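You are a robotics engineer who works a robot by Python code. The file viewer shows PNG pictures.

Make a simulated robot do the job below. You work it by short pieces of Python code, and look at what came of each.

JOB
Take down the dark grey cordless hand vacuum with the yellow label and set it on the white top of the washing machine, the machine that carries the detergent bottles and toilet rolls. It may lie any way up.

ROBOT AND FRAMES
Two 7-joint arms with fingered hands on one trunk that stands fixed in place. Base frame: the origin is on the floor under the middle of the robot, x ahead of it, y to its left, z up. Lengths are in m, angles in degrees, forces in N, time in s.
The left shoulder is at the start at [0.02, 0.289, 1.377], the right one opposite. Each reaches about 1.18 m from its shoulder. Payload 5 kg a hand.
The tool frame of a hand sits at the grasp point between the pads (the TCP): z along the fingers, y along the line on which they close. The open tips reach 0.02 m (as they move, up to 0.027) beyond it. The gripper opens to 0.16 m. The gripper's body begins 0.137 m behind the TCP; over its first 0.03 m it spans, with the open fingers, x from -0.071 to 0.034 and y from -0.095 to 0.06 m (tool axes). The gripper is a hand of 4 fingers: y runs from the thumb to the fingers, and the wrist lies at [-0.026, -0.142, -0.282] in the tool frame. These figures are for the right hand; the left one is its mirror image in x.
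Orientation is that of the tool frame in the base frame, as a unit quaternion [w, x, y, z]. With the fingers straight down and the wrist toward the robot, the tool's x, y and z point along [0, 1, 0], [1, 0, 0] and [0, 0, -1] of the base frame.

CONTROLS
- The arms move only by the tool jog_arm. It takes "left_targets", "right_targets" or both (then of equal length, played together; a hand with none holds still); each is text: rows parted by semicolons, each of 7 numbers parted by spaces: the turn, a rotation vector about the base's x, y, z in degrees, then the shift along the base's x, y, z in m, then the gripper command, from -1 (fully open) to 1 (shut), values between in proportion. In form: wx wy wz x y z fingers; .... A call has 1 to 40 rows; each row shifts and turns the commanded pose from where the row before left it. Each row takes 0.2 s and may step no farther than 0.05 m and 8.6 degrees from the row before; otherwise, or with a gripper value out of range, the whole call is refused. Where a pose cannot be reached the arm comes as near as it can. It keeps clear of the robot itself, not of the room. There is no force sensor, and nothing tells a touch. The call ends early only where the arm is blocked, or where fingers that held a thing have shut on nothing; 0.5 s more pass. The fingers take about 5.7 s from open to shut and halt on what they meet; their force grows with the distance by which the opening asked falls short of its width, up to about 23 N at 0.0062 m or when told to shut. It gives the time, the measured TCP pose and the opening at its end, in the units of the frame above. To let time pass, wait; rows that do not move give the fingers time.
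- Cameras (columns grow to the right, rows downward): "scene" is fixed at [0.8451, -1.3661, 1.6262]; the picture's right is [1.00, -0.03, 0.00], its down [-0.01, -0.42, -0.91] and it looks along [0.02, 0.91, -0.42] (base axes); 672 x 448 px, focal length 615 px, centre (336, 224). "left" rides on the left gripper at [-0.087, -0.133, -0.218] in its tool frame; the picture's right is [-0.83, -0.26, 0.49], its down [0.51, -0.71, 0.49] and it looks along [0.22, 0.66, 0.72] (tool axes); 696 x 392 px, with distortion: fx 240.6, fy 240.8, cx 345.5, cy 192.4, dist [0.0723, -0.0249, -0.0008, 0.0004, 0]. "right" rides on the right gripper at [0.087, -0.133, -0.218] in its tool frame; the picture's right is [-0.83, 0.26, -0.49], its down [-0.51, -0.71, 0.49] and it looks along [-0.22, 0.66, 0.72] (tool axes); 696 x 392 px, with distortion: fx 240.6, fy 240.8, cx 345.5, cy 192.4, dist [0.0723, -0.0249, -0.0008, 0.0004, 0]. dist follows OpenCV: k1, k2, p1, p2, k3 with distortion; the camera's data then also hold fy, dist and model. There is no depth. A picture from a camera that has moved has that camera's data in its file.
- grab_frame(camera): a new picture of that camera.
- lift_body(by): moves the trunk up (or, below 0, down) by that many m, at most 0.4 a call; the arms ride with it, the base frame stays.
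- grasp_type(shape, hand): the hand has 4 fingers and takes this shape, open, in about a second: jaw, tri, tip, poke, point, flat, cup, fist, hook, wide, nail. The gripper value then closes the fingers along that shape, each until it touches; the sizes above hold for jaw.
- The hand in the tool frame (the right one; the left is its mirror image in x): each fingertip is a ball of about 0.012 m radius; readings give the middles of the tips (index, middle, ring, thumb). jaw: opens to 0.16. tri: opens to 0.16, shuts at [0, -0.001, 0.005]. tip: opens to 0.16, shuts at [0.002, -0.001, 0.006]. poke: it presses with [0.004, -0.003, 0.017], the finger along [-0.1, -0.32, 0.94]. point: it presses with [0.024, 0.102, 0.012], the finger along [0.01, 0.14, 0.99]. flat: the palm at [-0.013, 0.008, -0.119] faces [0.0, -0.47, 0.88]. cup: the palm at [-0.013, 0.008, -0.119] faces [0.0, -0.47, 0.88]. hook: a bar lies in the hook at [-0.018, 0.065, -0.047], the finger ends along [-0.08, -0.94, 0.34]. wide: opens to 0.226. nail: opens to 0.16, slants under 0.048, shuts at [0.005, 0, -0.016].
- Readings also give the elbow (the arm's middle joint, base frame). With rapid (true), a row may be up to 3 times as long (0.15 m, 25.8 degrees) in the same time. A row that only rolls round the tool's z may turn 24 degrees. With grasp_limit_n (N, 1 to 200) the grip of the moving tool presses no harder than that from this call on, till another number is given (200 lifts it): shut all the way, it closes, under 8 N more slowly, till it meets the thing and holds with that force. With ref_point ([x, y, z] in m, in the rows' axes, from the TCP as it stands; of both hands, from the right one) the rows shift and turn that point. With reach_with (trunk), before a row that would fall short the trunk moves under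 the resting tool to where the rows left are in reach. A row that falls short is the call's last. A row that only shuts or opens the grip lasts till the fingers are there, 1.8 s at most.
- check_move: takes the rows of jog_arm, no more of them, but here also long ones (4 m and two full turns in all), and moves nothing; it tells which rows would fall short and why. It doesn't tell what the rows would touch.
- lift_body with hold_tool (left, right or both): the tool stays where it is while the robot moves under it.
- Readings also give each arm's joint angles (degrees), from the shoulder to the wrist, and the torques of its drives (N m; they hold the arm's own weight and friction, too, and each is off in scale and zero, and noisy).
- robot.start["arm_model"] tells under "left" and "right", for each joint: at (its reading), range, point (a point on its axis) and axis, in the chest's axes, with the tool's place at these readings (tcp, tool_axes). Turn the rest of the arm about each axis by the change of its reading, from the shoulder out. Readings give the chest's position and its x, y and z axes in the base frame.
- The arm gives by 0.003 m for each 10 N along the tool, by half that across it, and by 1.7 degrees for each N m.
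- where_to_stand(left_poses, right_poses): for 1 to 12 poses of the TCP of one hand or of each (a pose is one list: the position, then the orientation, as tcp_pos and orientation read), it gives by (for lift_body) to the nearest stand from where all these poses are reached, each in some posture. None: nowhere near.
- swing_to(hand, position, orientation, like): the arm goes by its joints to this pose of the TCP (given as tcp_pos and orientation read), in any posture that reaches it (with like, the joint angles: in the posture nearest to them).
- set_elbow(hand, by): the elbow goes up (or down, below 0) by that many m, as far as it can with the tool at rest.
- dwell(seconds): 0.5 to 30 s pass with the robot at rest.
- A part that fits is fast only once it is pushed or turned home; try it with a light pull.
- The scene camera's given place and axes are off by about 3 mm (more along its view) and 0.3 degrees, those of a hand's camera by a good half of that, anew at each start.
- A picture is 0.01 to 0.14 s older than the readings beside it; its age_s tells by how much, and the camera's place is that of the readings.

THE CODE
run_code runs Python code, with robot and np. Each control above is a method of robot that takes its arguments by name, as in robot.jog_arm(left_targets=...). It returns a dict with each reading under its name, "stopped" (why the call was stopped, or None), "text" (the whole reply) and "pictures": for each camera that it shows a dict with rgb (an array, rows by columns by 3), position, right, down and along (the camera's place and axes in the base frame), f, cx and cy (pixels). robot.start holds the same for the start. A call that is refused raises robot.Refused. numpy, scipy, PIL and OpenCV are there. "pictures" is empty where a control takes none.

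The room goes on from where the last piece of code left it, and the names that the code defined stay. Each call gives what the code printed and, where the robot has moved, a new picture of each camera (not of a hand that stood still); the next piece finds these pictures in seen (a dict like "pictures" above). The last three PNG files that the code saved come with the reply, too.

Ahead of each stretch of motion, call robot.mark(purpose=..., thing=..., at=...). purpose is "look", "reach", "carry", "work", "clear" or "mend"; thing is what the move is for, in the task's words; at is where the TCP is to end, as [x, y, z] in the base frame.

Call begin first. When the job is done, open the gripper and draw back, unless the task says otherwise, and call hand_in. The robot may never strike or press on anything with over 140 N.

Request:
begin()

```text
The code runs in /workdir/runs/start0.
t: 0.0
left_tcp_pos: [0.7332, 0.4511, 1.2053]
left_orientation: [-0.001, 0.708, 0.707, -0.001]
left_width: 0.1596
left_shape: jaw
left_fingertips: [[-0.0112, 0.0905, 0.0049], [0.019, 0.0926, 0.0056], [0.0484, 0.0932, -0.0003], [-0.0005, -0.0928, 0.0032]]
left_joint angles: [152.9, 20.8, -5.7, 101.0, -15.8, -13.3, -5.9]
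left_joint torques: [53.72, -10.69, 6.38, -13.92, 0.08, 4.59, 0.24]
left_elbow: [0.2419, 0.4488, 1.7314]
right_tcp_pos: [0.6973, -0.1007, 1.2576]
right_orientation: [0.0, 0.707, 0.707, -0.001]
right_width: 0.1596
right_shape: jaw
right_fingertips: [[0.0115, 0.0912, 0.0049], [-0.0189, 0.0917, 0.0056], [-0.0478, 0.0931, -0.0003], [0.0003, -0.0924, 0.0029]]
right_joint angles: [147.4, 15.7, 37.4, 106.2, 100.9, 41.0, -103.8]
right_joint torques: [45.97, 6.12, 10.37, -20.5, -1.16, -0.3, 1.03]
right_elbow: [0.275, -0.3894, 1.7288]
trunk travel left (down, up): [-0.378, 0.312]
chest position: [0.0099, 0.0027, 1.3768]
chest axes: [[1.0, 0.0, -0.0075], [0.0, 1.0, -0.0017], [0.0075, 0.0017, 1.0]]
at 0 s; pictures: scene, right, left
```

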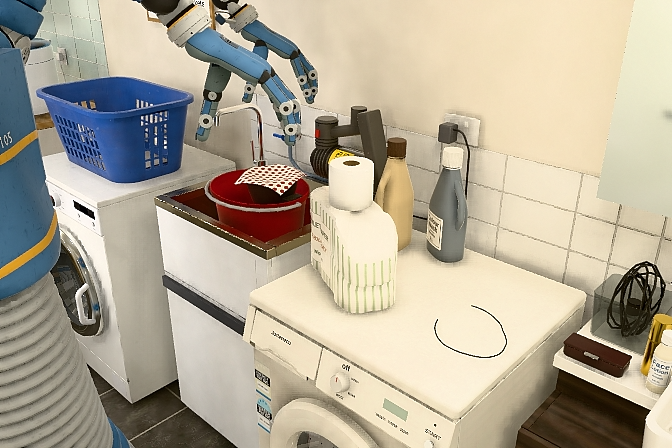

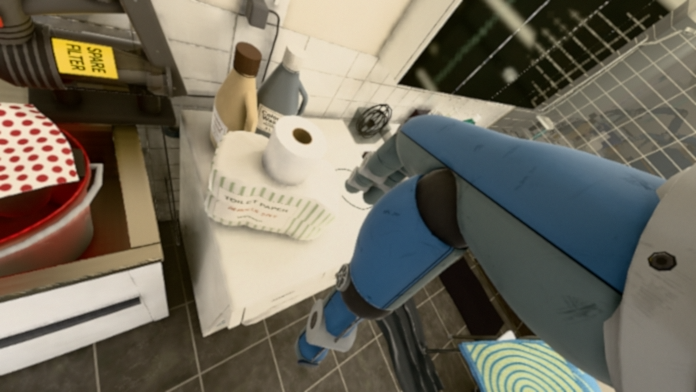

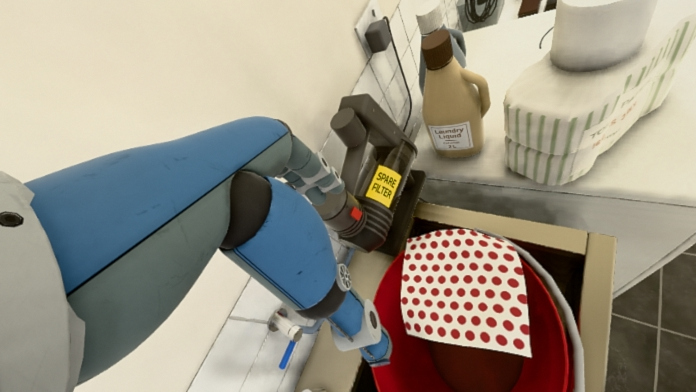

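```python
from PIL import Image
import cv2, json
S=robot.start
print(S.keys())
P=S['pictures']
for k,p in P.items():
    print(k,{a:(b if a!='rgb' else b.shape) for a,b in p.items()})
print(S['arm_model'])
def crop(p,box,s,name):
    im=Image.fromarray(p['rgb']).crop(box)
    im=im.resize((im.width*s,im.height*s),Image.BICUBIC)
    im.save(name)
crop(P['scene'],(270,70,490,270),5,'a.png')
crop(P['left'],(270,60,490,280),5,'b.png')
crop(P['right'],(0,0,330,200),4,'c.png')
```

```text
dict_keys(['stopped', 'text', 't', 'left_tcp_pos', 'left_orientation', 'left_width', 'left_shape', 'left_fingertips', 'left_joint angles', 'left_joint torques', 'left_elbow', 'right_tcp_pos', 'right_orientation', 'right_width', 'right_shape', 'right_fingertips', 'right_joint angles', 'right_joint torques', 'right_elbow', 'trunk travel left (down, up)', 'chest position', 'chest axes', 'pictures', 'arm_model'])
scene {'position': array([ 0.8451, -1.3661,  1.6262]), 'right': array([ 0.9996, -0.027 ,  0.    ]), 'down': array([-0.0113, -0.4182, -0.9083]), 'along': array([ 0.0245,  0.908 , -0.4183]), 'f': 615.4, 'cx': 336.0, 'cy': 224.0, 'age_s': 0.059, 'rgb': (448, 672, 3)}
right {'position': array([ 0.5648, -0.0143,  1.4767]), 'right': array([ 0.2595, -0.8343,  0.4863]), 'down': array([-0.7104, -0.506 , -0.4893]), 'along': array([ 0.6543, -0.2185, -0.724 ]), 'f': 240.6, 'cx': 345.5, 'cy': 192.4, 'fy': 240.8, 'dist': array([ 0.0723, -0.0249, -0.0008,  0.0004,  0.    ]), 'model': 'radial', 'age_s': 0.041, 'rgb': (392, 696, 3)}
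left {'position': array([0.5991, 0.3621, 1.4254]), 'right': array([-0.2584, -0.835 , -0.4859]), 'down': array([-0.7091,  0.5055, -0.4915]), 'along': array([ 0.656 ,  0.2175, -0.7227]), 'f': 240.6, 'cx': 345.5, 'cy': 192.4, 'fy': 240.8, 'dist': array([ 0.0723, -0.0249, -0.0008,  0.0004,  0.    ]), 'model': 'radial', 'age_s': 0.027, 'rgb': (392, 696, 3)}
{'left': {'at': [152.86, 20.81, -5.71, 100.95, -15.81, -13.3, -5.87], 'range': [[-66.0, 170.0], [-23.0, 147.0], [-147.0, 147.0], [2.0, 144.0], [-164.0, 164.0], [-115.0, 115.0], [-172.0, 172.0]], 'point': [[0.0097, 0.2059, 0.0014], [0.0097, 0.2868, 0.0015], [0.066, 0.3342, 0.1136], [0.2278, 0.4483, 0.3586], [0.3505, 0.4642, 0.3008], [0.5687, 0.4712, 0.1243], [0.6024, 0.4713, 0.0809]], 'axis': [[0.0, -1.0, -0.0017], [-0.8933, -0.0008, 0.4495], [-0.4202, -0.354, -0.8356], [-0.2479, 0.9305, -0.2695], [-0.7772, -0.0249, 0.6287], [0.0809, -0.9949, 0.0606], [-0.6129, -0.0017, 0.7902]], 'slides': [False, False, False, False, False, False, False], 'tcp': [0.715, 0.4455, -0.1557], 'tool_axes': [[-0.0001, 1.0, 0.0021], [0.9999, 0.0001, 0.0139], [0.0139, 0.0021, -0.9999]]}, 'right': {'at': [147.37, 15.67, 37.44, 106.16, 100.94, 41.0, -103.85], 'range': [[-66.0, 170.0], [-23.0, 147.0], [-147.0, 147.0], [2.0, 144.0], [-164.0, 164.0], [-115.0, 115.0], [-172.0, 172.0]], 'point': [[0.0097, -0.2105, 0.0007], [0.0097, -0.2914, 0.0005], [0.0785, -0.3278, 0.1098], [0.2654, -0.3924, 0.3549], [0.3673, -0.3115, 0.3134], [0.5319, -0.1324, 0.1734], [0.5656, -0.1323, 0.13]], 'axis': [[0.0, -1.0, -0.0017], [0.8462, 0.0009, -0.5328], [0.513, -0.2714, 0.8143], [-0.4002, 0.7637, 0.5066], [0.5866, 0.6382, -0.4986], [-0.7672, 0.2407, -0.5945], [0.6129, 0.002, -0.7902]], 'slides': [False, False, False, False, False, False, False], 'tcp': [0.6783, -0.1053,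 -0.1065], 'tool_axes': [[0.0, 1.0, 0.0025], [0.9999, 0.0, 0.0139], [0.0139, 0.0025, -0.9999]]}}
at 0 s; pictures: a.png, b.png, c.png
```

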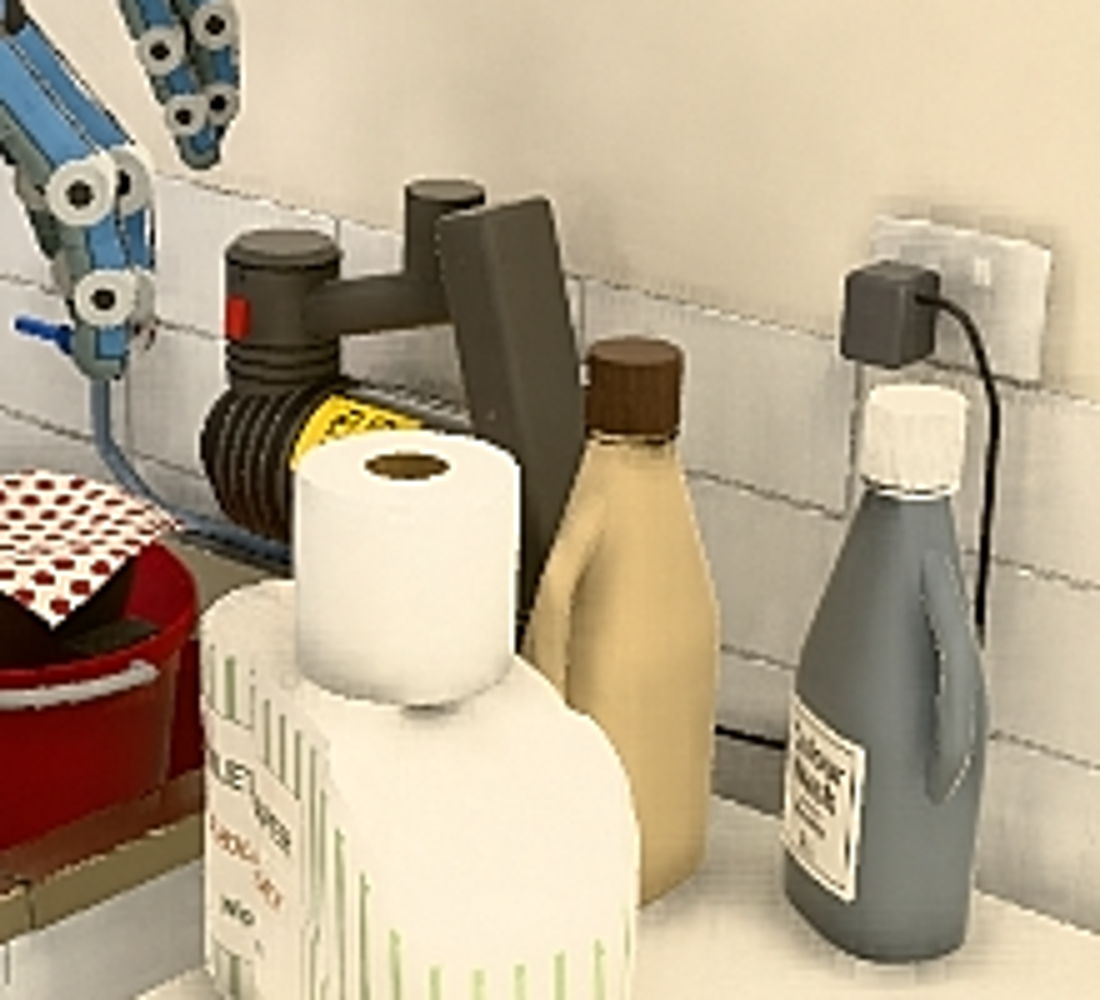

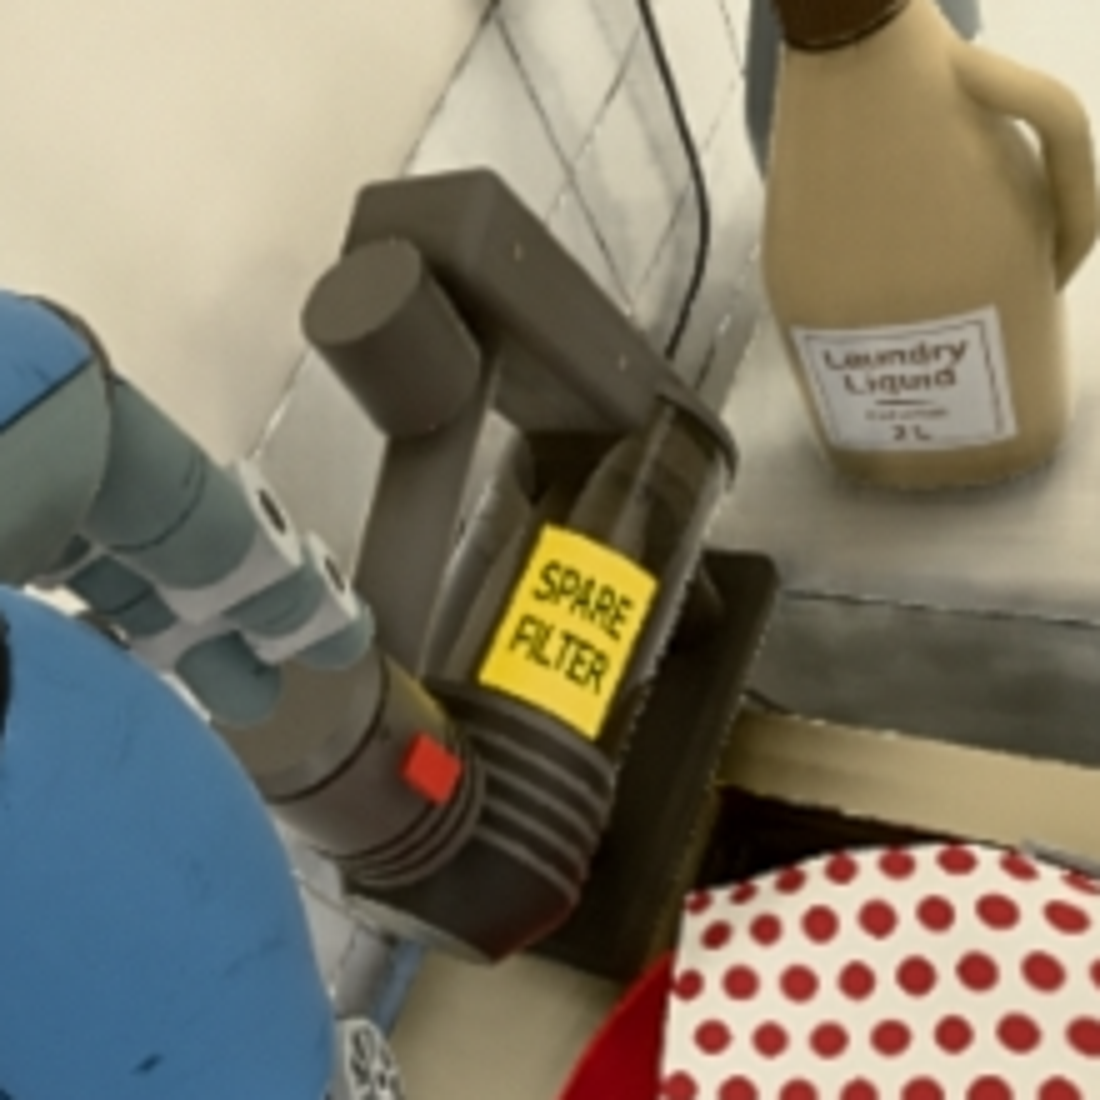

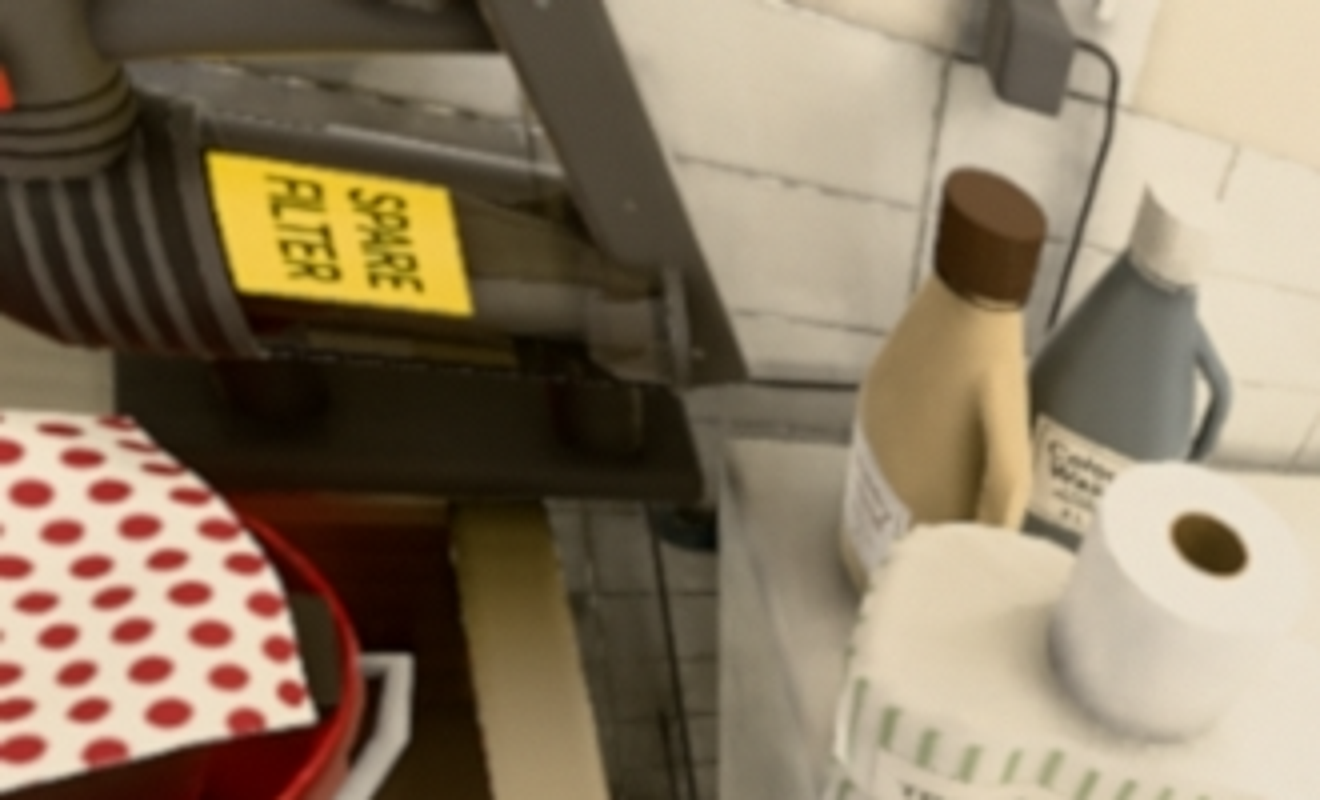

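```python
from scipy.spatial.transform import Rotation as Rot
np.set_printoptions(precision=4,suppress=True)
def Rm(p): return np.array([p['right'],p['down'],p['along']]).T
def Km(p): return np.array([[p['f'],0,p['cx']],[0,p.get('fy',p['f']),p['cy']],[0,0,1.]])
def ray(p,uv):
    d=np.array(p.get('dist',np.zeros(5)),float)
    xy=cv2.undistortPointsIter(np.array([[uv]],float),Km(p),d,None,None,(cv2.TERM_CRITERIA_COUNT|cv2.TERM_CRITERIA_EPS,100,1e-9))[0,0] if hasattr(cv2,'undistortPointsIter') else cv2.undistortPoints(np.array([[uv]],float),Km(p),d)[0,0]
    v=Rm(p)@np.array([xy[0],xy[1],1]); return np.array(p['position'],float),v/np.linalg.norm(v)
def proj(p,X):
    X=np.atleast_2d(np.array(X,float)); c=(X-p['position'])@np.linalg.inv(Rm(p)).T
    d=np.array(p.get('dist',np.zeros(5)),float)
    return cv2.projectPoints(c,np.zeros(3),np.zeros(3),Km(p),d)[0][:,0]
def tri(*obs):
    A=np.zeros((3,3));b=np.zeros(3)
    for p,uv in obs:
        o,v=ray(p,uv);M=np.eye(3)-np.outer(v,v);A+=M;b+=M@o
    X=np.linalg.solve(A,b)
    return X,[np.round(proj(p,X)[0]-uv,1) for p,uv in obs]
def onz(p,uv,z):
    o,v=ray(p,uv);return o+v*(z-o[2])/v[2]
sc,L,R=P['scene'],P['left'],P['right']
a=lambda x,y:(sc,(270+x/5-.5,70+y/5-.5))
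b=lambda x,y:(L,(270+x/5-.5,60+y/5-.5))
c=lambda x,y:(R,(x/4-.5,y/4-.5))
print('brown cap',tri(a(635,352),(L,(434,39)),c(995,205)))
print('knob top',tri(a(445,190),b(358,293)))
print('red',tri(a(237,318),b(432,768)))
print('lab1',tri(b(480,682),c(207,152),a(333,396)))
print('lab2',tri(b(547,523),c(448,188)))
print('lab3',tri(b(657,575),c(472,315)))
print('lab4',tri(b(597,738),c(240,290)))
print('batt top near',tri(a(480,220),b(492,170)))
print('batt top far',tri(a(550,198),b(362,186)))
print('shelf corner',tri(b(778,560),c(705,495)))
print('roll',tri(a(405,465),c(1209,544)))
print('wm front left', tri((sc,(250,294)),(R,(228,327))))
print('plug',tri(a(890,268),(L,(375,27))))
print('sink front right',tri((sc,(268,251)),(R,(162,246)),(L,(614,236))))
```

```text
brown cap (array([1.0474, 0.1856, 1.1559]), [array([ 0.8, -1.5]), array([1. , 1.9]), array([0.2, 0.5])])
knob top (array([0.9597, 0.3936, 1.1898]), [array([ 0.7, -1.1]), array([1.5, 1.6])])
red (array([0.8391, 0.4549, 1.0958]), [array([ 1. , -0.9]), array([1.5, 1.8])])
lab1 (array([0.8975, 0.4366, 1.053 ]), [array([0.8, 1.1]), array([0. , 1.7]), array([ 1.1, -1.3])])
lab2 (array([0.9524, 0.3835, 1.0569]), [array([0.1, 0.2]), array([ 0.1, -0.2])])
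lab3 (array([0.9252, 0.3563, 1.0212]), [array([0.6, 0.9]), array([ 0.6, -1. ])])
lab4 (array([0.872 , 0.4095, 1.0193]), [array([0.2, 0.3]), array([ 0.3, -0.3])])
batt top near (array([0.9762, 0.3349, 1.1877]), [array([ 0.8, -1.3]), array([1.6, 1.9])])
batt top far (array([1.0186, 0.3756, 1.1887]), [array([ 0.5, -0.9]), array([1.1, 1.3])])
shelf corner (array([0.9958, 0.299 , 0.8933]), [array([0.7, 1. ]), array([ 0.6, -1. ])])
roll (array([0.9183, 0.0085, 1.1544]), [array([ 0.8, -1. ]), array([-0.5,  1.6])])
wm front left (array([ 0.6551, -0.0628,  0.8365]), [array([-5.8,  1.2]), array([ 2.8, -7.7])])
plug (array([1.1893, 0.2441, 1.1809]), [array([ 0.2, -0.4]), array([0.3, 0.5])])
sink front right (array([0.71  , 0.1232, 0.8703]), [array([ 3.2, -2.8]), array([0. , 7.5]), array([-4.6,  0.2])])
at 0 s; pictures: none, as the robot has not moved
```

```python
crop(sc,(0,0,672,448),2,'a.png')
crop(L,(0,0,696,392),2,'b.png')
crop(R,(0,0,696,392),2,'c.png')
print('wm back left',tri(c(722,440),b(690,575)))
for z in (0.85,0.87,0.89):
    print(z,[onz(sc,uv,z) for uv in [(250,294),(457,419),(586,293)]], onz(*c(722,440),z), onz(R,(228,327),z))
```

```text
wm back left (array([1.0588, 0.338 , 0.8564]), [array([-1.5,  2.1]), array([-1.2, -2.1])])
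0.85 [array([ 0.6718, -0.0801,  0.85  ]), array([ 1.0841, -0.5195,  0.85  ]), array([ 1.4858, -0.0974,  0.85  ])] [1.0731 0.344  0.85  ] [ 0.6394 -0.0644  0.85  ]
0.87 [array([ 0.6762, -0.1132,  0.87  ]), array([ 1.078 , -0.5413,  0.87  ]), array([ 1.4692, -0.1301,  0.87  ])] [1.0569 0.3325 0.87  ] [ 0.637  -0.0628  0.87  ]
0.89 [array([ 0.6807, -0.1464,  0.89  ]), array([ 1.0718, -0.5631,  0.89  ]), array([ 1.4527, -0.1628,  0.89  ])] [1.0407 0.3211 0.89  ] [ 0.6346 -0.0612  0.89  ]
at 0 s; pictures: a.png, b.png, c.png
```

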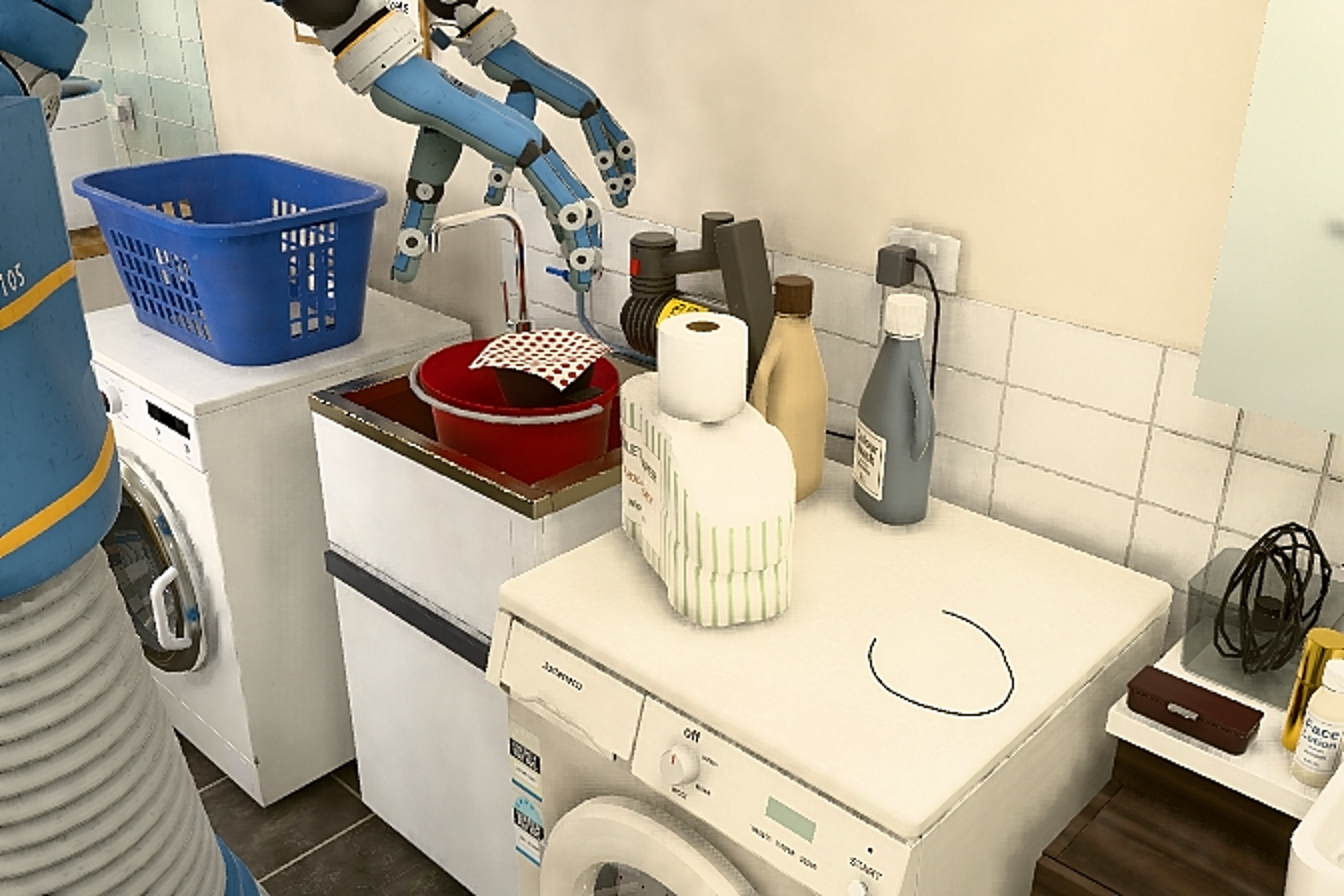

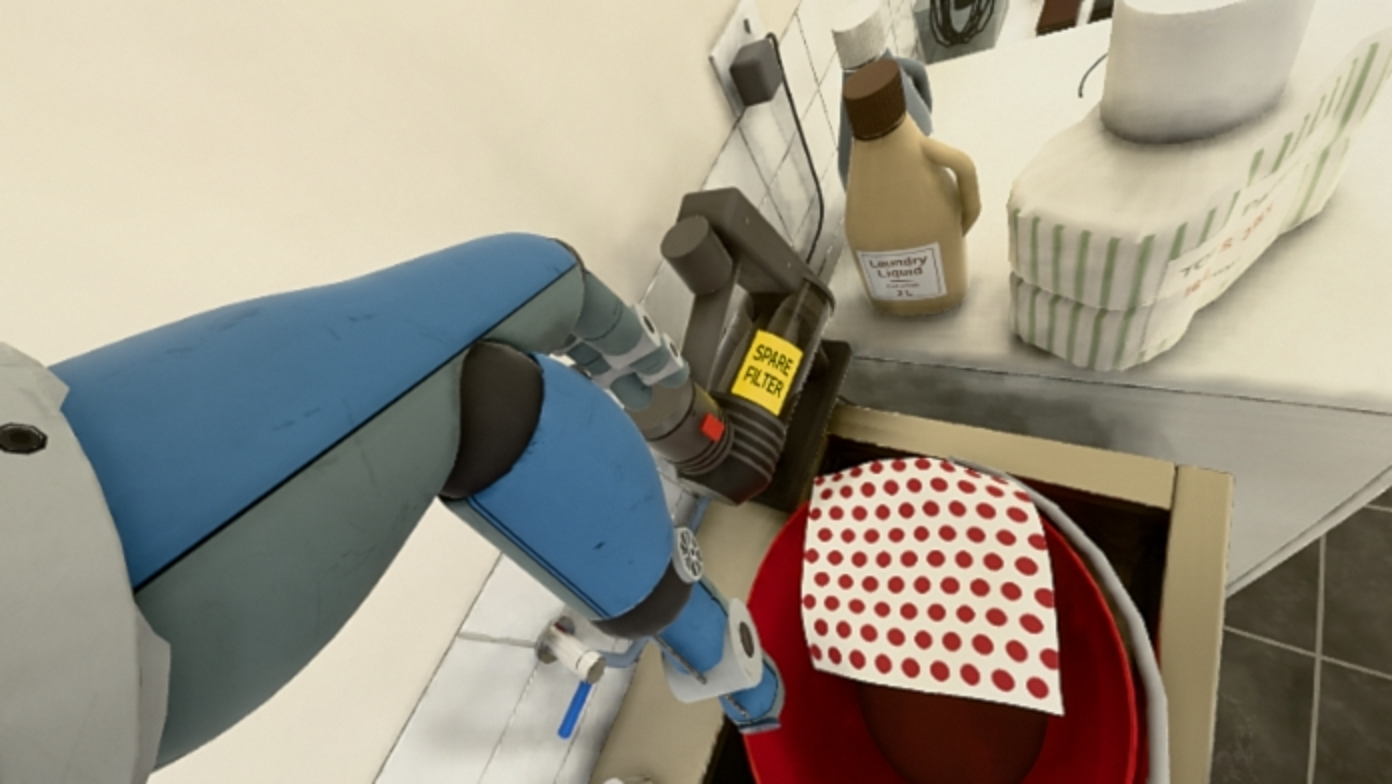

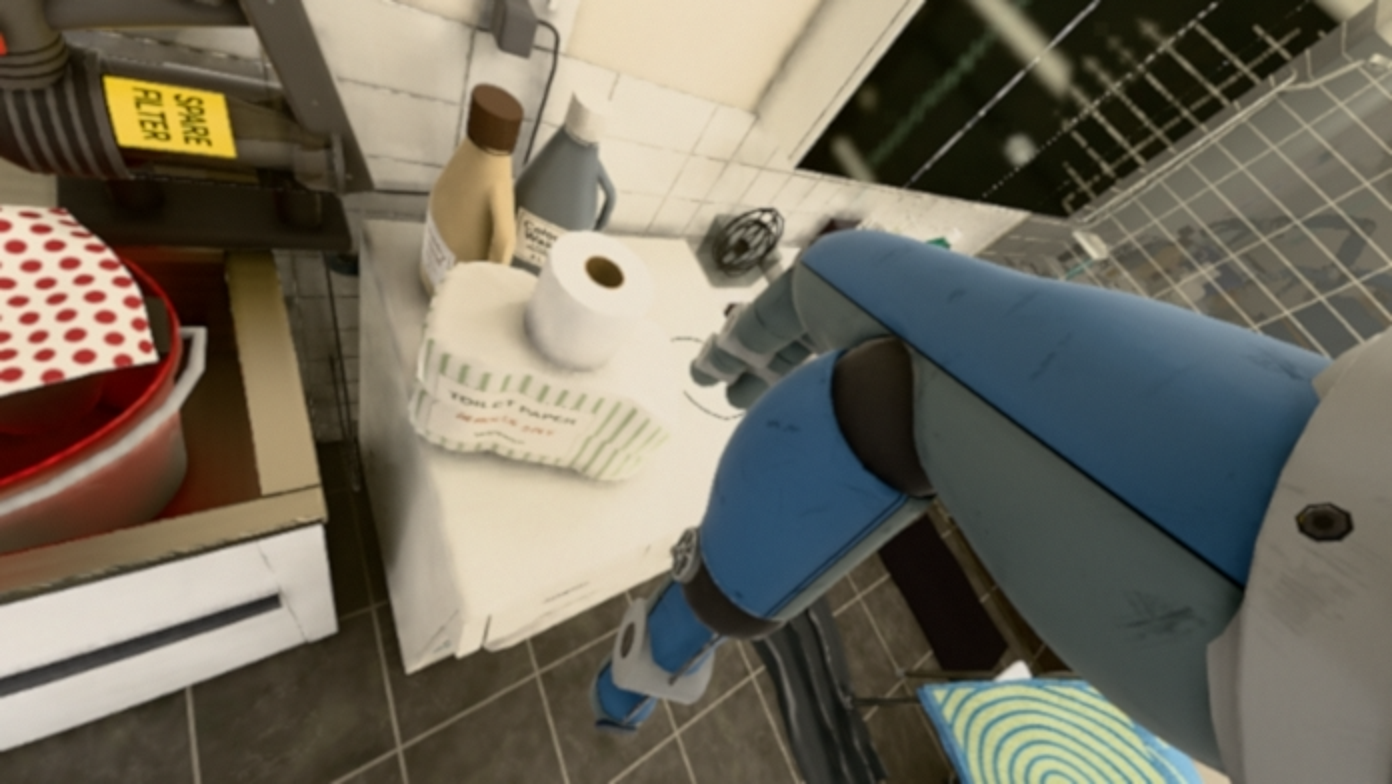

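```python
def avg(cam,n=8):
    fr=[robot.grab_frame(camera=cam)['pictures'][cam] for i in range(n)]
    p=dict(fr[-1]); p['rgbf']=np.mean([f['rgb'].astype(float) for f in fr],0); p['rgb']=p['rgbf'].round().astype(np.uint8); return p
sc0,L0,R0=avg('scene'),avg('left'),avg('right')
def cropg(p,box,s,name,g=0.55,lines=None):
    im=p.get('rgbf',p['rgb']).astype(np.float32)[box[1]:box[3],box[0]:box[2]]
    im=cv2.resize(im,None,fx=s,fy=s,interpolation=cv2.INTER_CUBIC)
    im=(255*(np.clip(im,0,255)/255)**g).astype(np.uint8).copy()
    for ln,col in (lines or []):
        q=(proj(p,ln)+.5-np.array(box[:2]))*s
        cv2.polylines(im,[q.round().astype(np.int32)],False,col,1,cv2.LINE_AA)
    Image.fromarray(im).save(name)
cropg(sc0,(295,90,425,220),8,'a.png')
cropg(L0,(310,85,450,275),7,'b.png')
cropg(R0,(0,0,220,150),6,'c.png',0.5)
```

```text
at 0 s; pictures: a.png, b.png, c.png
```

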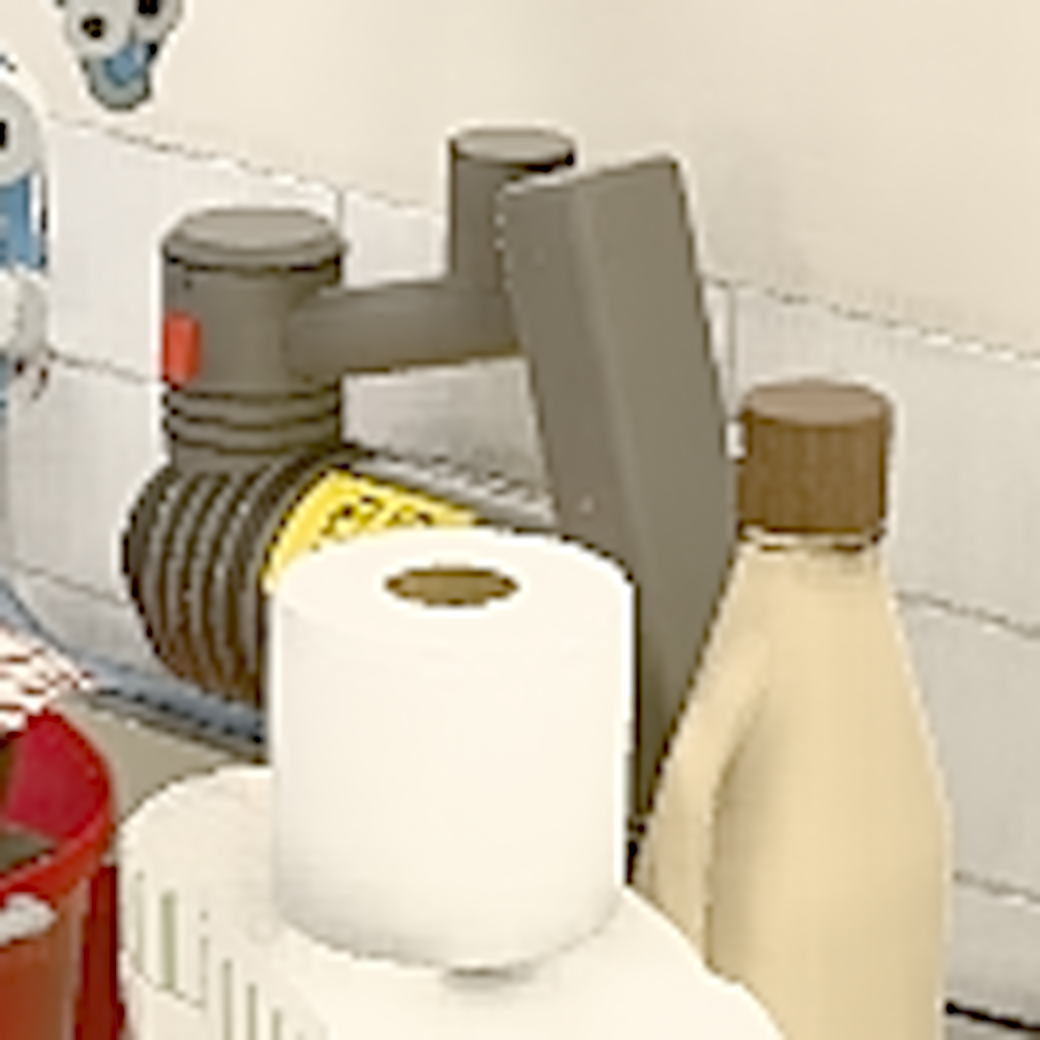

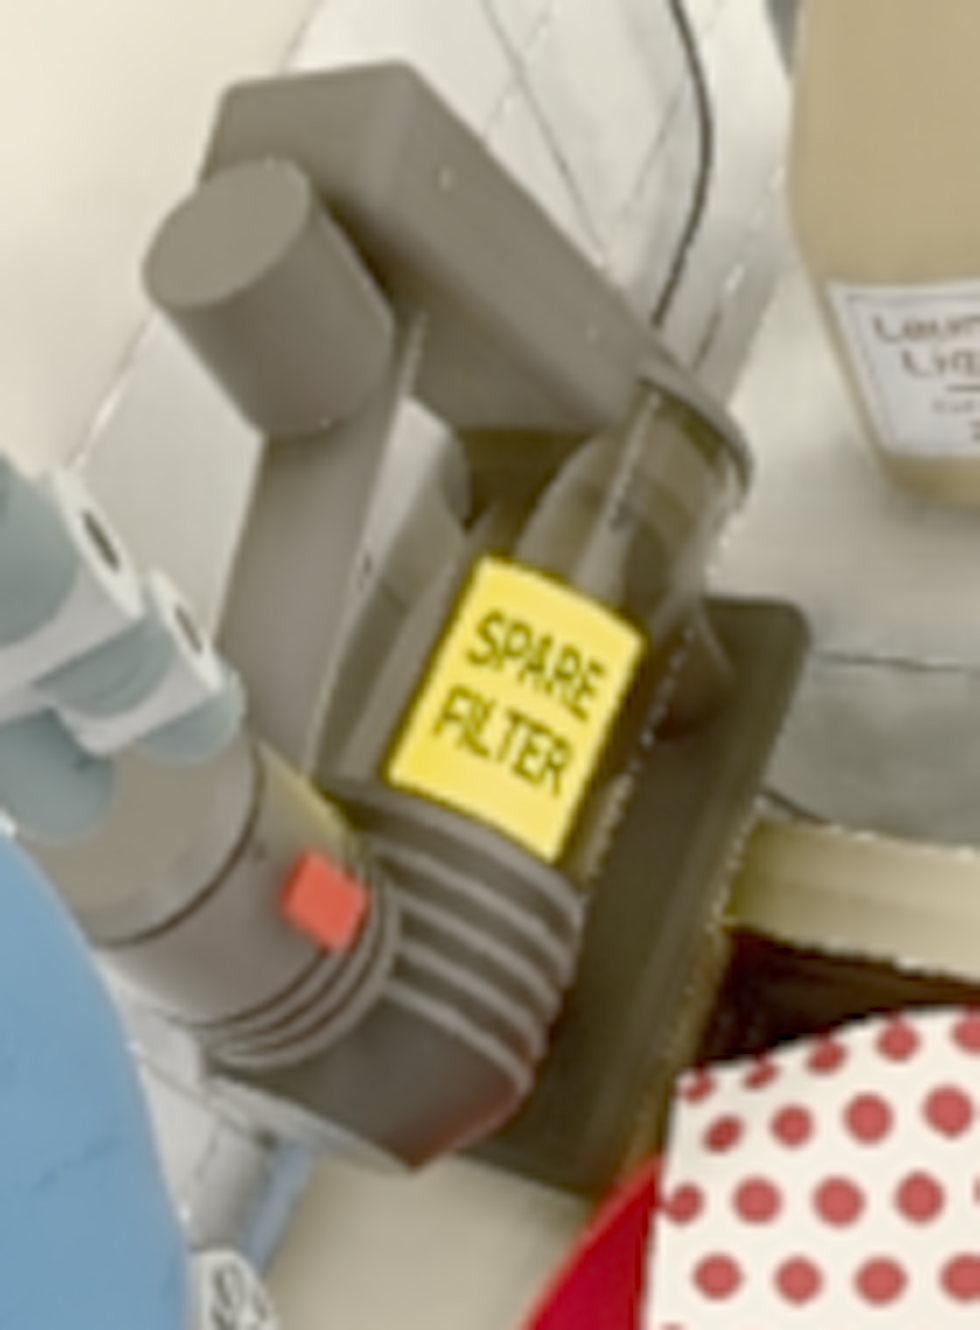

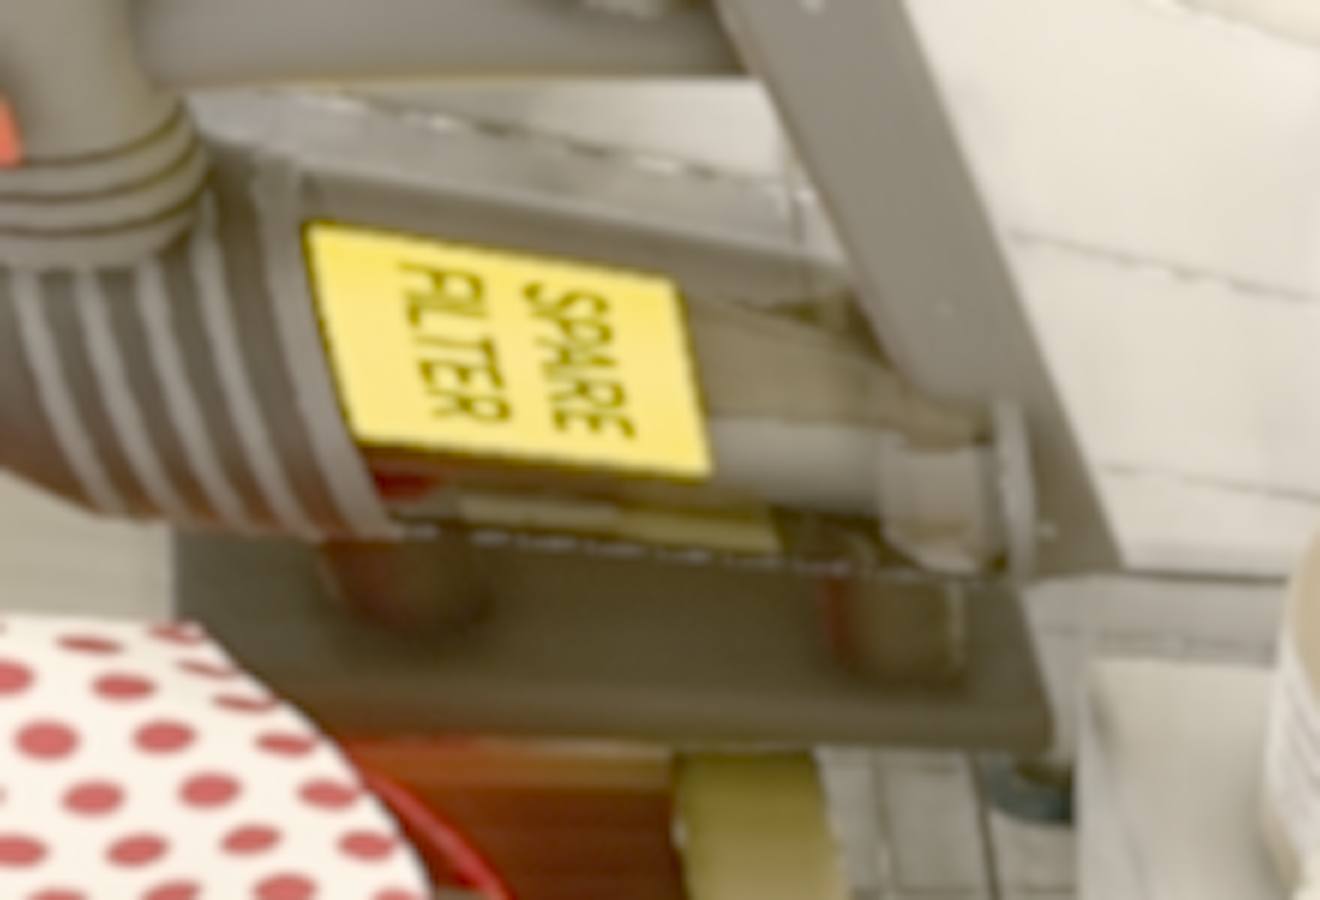

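```python
U=np.array([1,-1,0])/2**.5; N=np.array([1,1,0])/2**.5; Z=np.array([0,0,1.])
B=np.array([U,N,Z])
def W(q): return np.array(q,float)@B
def Q(x): return np.array(x,float)@B.T
def onn(p,uv,n):
    o,v=ray(p,uv); return Q(o+v*(n-o@N)/(v@N))
a=lambda x,y:(sc0,(295+x/8-.5,90+y/8-.5))
b=lambda x,y:(L0,(310+x/7-.5,85+y/7-.5))
c=lambda x,y:(R0,(x/6-.5,y/6-.5))
for nm,o in dict(screw1=(a(540,258),b(445,177),c(812,2)),screw2=(a(587,503),b(594,330),c(943,308)),plateFR=(b(805,612),c(1050,712)),
   tile=(a(732,290),c(785,192))).items():
    X,e=tri(*o); print(nm,Q(X),e)
print('batt bottom corner',onn(*c(1122,565),0.927), 'screw3',onn(*c(1047,528),0.927))
print('stub feet',onn(*c(895,682),0.937),onn(*c(420,632),0.937),Q(onz(*c(895,682),0.893)),Q(onz(*c(420,632),0.893)))
print('plate left',Q(onz(*c(172,530),0.893)),Q(onz(*c(172,610),0.893)),Q(onz(*b(595,1195),0.88)),Q(onz(*b(440,1155),0.88)))
print('plate bottom',onn(*c(1045,750),0.915),onn(*c(400,735),0.915))
print('motor top',onn(*a(253,232),0.957),'handle',onn(*a(345,290),.957),onn(*a(345,375),.957),onn(*a(447,278),.957),onn(*a(447,365),.957))
print('handle bottom R',onn(*c(250,88),.957),onn(*c(700,78),.957))
# wall
a2=lambda x,y:(sc0,(x/2-.5,y/2-.5)); b2=lambda x,y:(L0,(x/2-.5,y/2-.5)); c2=lambda x,y:(R0,(x/2-.5,y/2-.5))
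for nm,o in dict(sock=(a2(889,227),b2(710,57)),sinkc=(a2(533,503),b2(1233,473),c2(322,518)),white=(a2(906,299),c2(592,98)),blue=(a2(548,270),b2(564,735))).items():
    X,e=tri(*o); print(nm,Q(X),e)
print('curve',[Q(onz(*a2(*q),.852)) for q in [(876,638),(870,660),(900,700),(965,715),(1013,680),(990,635),(943,611)]])
print('pack',[Q(onz(*a2(*q),.852)) for q in [(625,535),(665,590),(690,622),(730,628),(775,620),(792,600)]])
print('bottle',[Q(onz(*a2(*q),.852)) for q in [(857,500),(895,525),(925,515),(820,490)]])
print('top',[Q(onz(*a2(*q),.852)) for q in [(502,585),(914,835),(1171,586),(935,497)]])
```

```text
screw1 [0.4433 0.9249 1.1626] [array([ 0.9, -1.3]), array([1.1, 1.2]), array([-0.2,  1.1])]
screw2 [0.4673 0.9252 1.077 ] [array([ 0.8, -1.3]), array([0.8, 1.3]), array([0.5, 0.9])]
plateFR [0.4882 0.9152 0.9058] [array([-0.4, -0.6]), array([-0.4,  0.6])]
tile [0.4453 0.994  1.1026] [array([-7.5, 10.2]), array([  4.1, -20.2])]
batt bottom corner [0.5157 0.927  0.9792] screw3 [0.4921 0.927  0.9932]
stub feet [0.4421 0.937  0.8972] [0.317  0.937  0.9093] [0.4424 0.941  0.893 ] [0.3143 0.9527 0.893 ]
plate left [0.2574 0.9936 0.893 ] [0.2571 0.9573 0.893 ] [0.2654 0.9236 0.88  ] [0.2608 0.9838 0.88  ]
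plate bottom [0.4869 0.915  0.8852] [0.3053 0.915  0.8822]
motor top [0.266  0.957  1.1293] handle [0.3146 0.957  1.1158] [0.3146 0.957  1.0825] [0.3667 0.957  1.1304] [0.3671 0.957  1.0971]
handle bottom R [0.3221 0.957  1.0866] [0.4178 0.957  1.1157]
sock [0.6392 1.0395 1.2022] [array([ 0.7, -1.7]), array([1.5, 2.2])]
sinkc [0.4133 0.5786 0.8679] [array([ 1.9, -0.9]), array([2.3, 3.3]), array([1.4, 0.5])]
white [0.7421 0.9337 1.145 ] [array([ 0.6, -1.1]), array([-0.4,  1.4])]
blue [-0.0059  0.9816  1.0203] [array([ 1.4, -0.6]), array([1.4, 3.2])]
curve [array([0.9239, 0.6395, 0.852 ]), array([0.9442, 0.5992, 0.852 ]), array([1.0092, 0.5607, 0.852 ]), array([1.0719, 0.585 , 0.852 ]), array([1.0768, 0.6735, 0.852 ]), array([1.0141, 0.7333, 0.852 ]), array([0.948 , 0.7403, 0.852 ])]
pack [array([0.5464, 0.614 , 0.852 ]), array([0.6795, 0.5507, 0.852 ]), array([0.7492, 0.5195, 0.852 ]), array([0.7909, 0.5418, 0.852 ]), array([0.8176, 0.5902, 0.852 ]), array([0.8047, 0.638 , 0.852 ])]
bottle [array([0.7073, 0.9045, 0.852 ]), array([0.7867, 0.8795, 0.852 ]), array([0.7999, 0.9311, 0.852 ]), array([0.6515, 0.894 , 0.852 ])]
top [array([0.5279, 0.4231, 0.852 ]), array([1.1316, 0.401 , 0.852 ]), array([1.1179, 0.9788, 0.852 ]), array([0.7804, 0.9863, 0.852 ])]
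at 0 s; pictures: none, as the robot has not moved
```

```python
from scipy.optimize import least_squares
a5=lambda x,y:(0,(270+x/5-.5,70+y/5-.5)); b5=lambda x,y:(1,(270+x/5-.5,60+y/5-.5)); c4=lambda x,y:(2,(x/4-.5,y/4-.5))
a8=lambda x,y:(0,(295+x/8-.5,90+y/8-.5)); b7=lambda x,y:(1,(310+x/7-.5,85+y/7-.5)); c6=lambda x,y:(2,(x/6-.5,y/6-.5))
OBS=dict(screw1=(a8(540,258),b7(445,177),c6(812,2)),screw2=(a8(587,503),b7(594,330),c6(943,308)),
 knob=(a8(512,145),b7(228,235)),red=(a8(178,348),b7(328,905)),lab1=(a8(330,472),b7(388,778),c6(307,225)),lab2=(b7(484,557),c6(672,282)),lab3=(b7(645,630),c6(711,474)),lab4=(b7(553,860),c6(358,438)),
 cap=(a8(816,400),c4(995,205)),roll=(a8(452,585),c4(1209,544)),sock=((0,(444,113)),(1,(354.5,28))))
base=[sc0,L0,R0]
def adj(p,d):
    q=dict(p);r=Rot.from_rotvec(d[:3])
    for k in('right','down','along'): q[k]=r.apply(p[k])
    q['position']=p['position']+d[3:]; return q
def res(x):
    cams=[adj(base[i],x[6*i:6*i+6]) for i in range(3)];r=[]
    for o in OBS.values():
        X,_=tri(*[(cams[i],uv) for i,uv in o])
        for i,uv in o: r+=list((proj(cams[i],X)[0]-uv)/0.5)
    for i,s in enumerate((1,.6,.6)):
        r+=list(x[6*i:6*i+3]/np.radians(.25*s))+list(x[6*i+3:6*i+6]/(.003*s))
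    return np.array(r)
sol=least_squares(res,np.zeros(18),diff_step=None,x_scale=1e-3)
print(sol.cost,np.degrees(sol.x.reshape(3,6)[:,:3]),sol.x.reshape(3,6)[:,3:])
C=[adj(base[i],sol.x[6*i:6*i+6]) for i in range(3)]
for k,o in OBS.items():
    X,e=tri(*[(C[i],uv) for i,uv in o]);print(k,Q(X),e)
def plan(p,z,ur=(0.45,1.2),nr=(0.33,1.05),s=1300,polys=None):
    uu,nn=np.meshgrid(np.arange(ur[0],ur[1],1/s),np.arange(nr[1],nr[0],-1/s))
    X=W(np.stack([uu,nn,np.full_like(uu,z)],-1).reshape(-1,3))
    q=proj(p,X).reshape(*uu.shape,2).astype(np.float32)
    im=cv2.remap(p['rgb'],q[...,0],q[...,1],cv2.INTER_CUBIC)
    for u in np.arange(np.ceil(ur[0]*10)/10,ur[1],.1):
        x=int((u-ur[0])*s);cv2.line(im,(x,0),(x,im.shape[0]),(0,120,255),1);cv2.putText(im,'%.1f'%u,(x+2,14),0,.5,(255,0,0),1)
    for n in np.arange(np.ceil(nr[0]*10)/10,nr[1],.1):
        y=int((nr[1]-n)*s);cv2.line(im,(0,y),(im.shape[1],y),(0,120,255),1);cv2.putText(im,'%.1f'%n,(2,y-2),0,.5,(255,0,0),1)
    for pl in polys or []:
        pl=np.array(pl);cv2.polylines(im,[np.c_[(pl[:,0]-ur[0])*s,(nr[1]-pl[:,1])*s].astype(np.int32)],True,(255,0,0),1)
    return im
Image.fromarray(plan(C[0],0.855)).save('a.png');Image.fromarray(plan(C[2],0.855)).save('b.png');Image.fromarray(plan(C[1],0.855)).save('c.png')
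```

```text
5.306101240155812 [[ 0.1284 -0.165  -0.0747]
 [ 0.0467  0.1142 -0.0189]
 [-0.0352 -0.0529  0.0083]] [[ 0.0005  0.0003  0.0006]
 [-0.0001  0.0001 -0.0004]
 [-0.     -0.0002  0.0002]]
screw1 [0.4439 0.9266 1.1636] [array([0., 0.]), array([-0. , -0.2]), array([-0.2,  0.1])]
screw2 [0.4679 0.9267 1.0781] [array([-0.2,  0.1]), array([-0.2,  0. ]), array([0.3, 0. ])]
knob [0.4018 0.9579 1.191 ] [array([-0.1,  0.2]), array([-0.2, -0.3])]
red [0.2715 0.9159 1.0981] [array([-0.1,  0.1]), array([-0.1, -0.2])]
lab1 [0.3259 0.9446 1.0554] [array([ 0.3, -0.3]), array([0.2, 0. ]), array([-0.3,  0.5])]
lab2 [0.4024 0.946  1.0553] [array([-0.1, -0.1]), array([-0.1,  0.2])]
lab3 [0.4028 0.9055 1.0201] [array([0.2, 0.3]), array([ 0.2, -0.4])]
lab4 [0.3265 0.9078 1.0165] [array([0.1, 0.1]), array([ 0.1, -0.2])]
cap [0.6099 0.8735 1.1571] [array([-0.1,  0.3]), array([ 0.1, -0.4])]
roll [0.6453 0.6576 1.1561] [array([ 0.1, -0.1]), array([-0.1,  0.2])]
sock [0.6406 1.0417 1.2037] [array([ 0.1, -0.3]), array([0.3, 0.4])]
at 0 s; pictures: a.png, b.png, c.png
```

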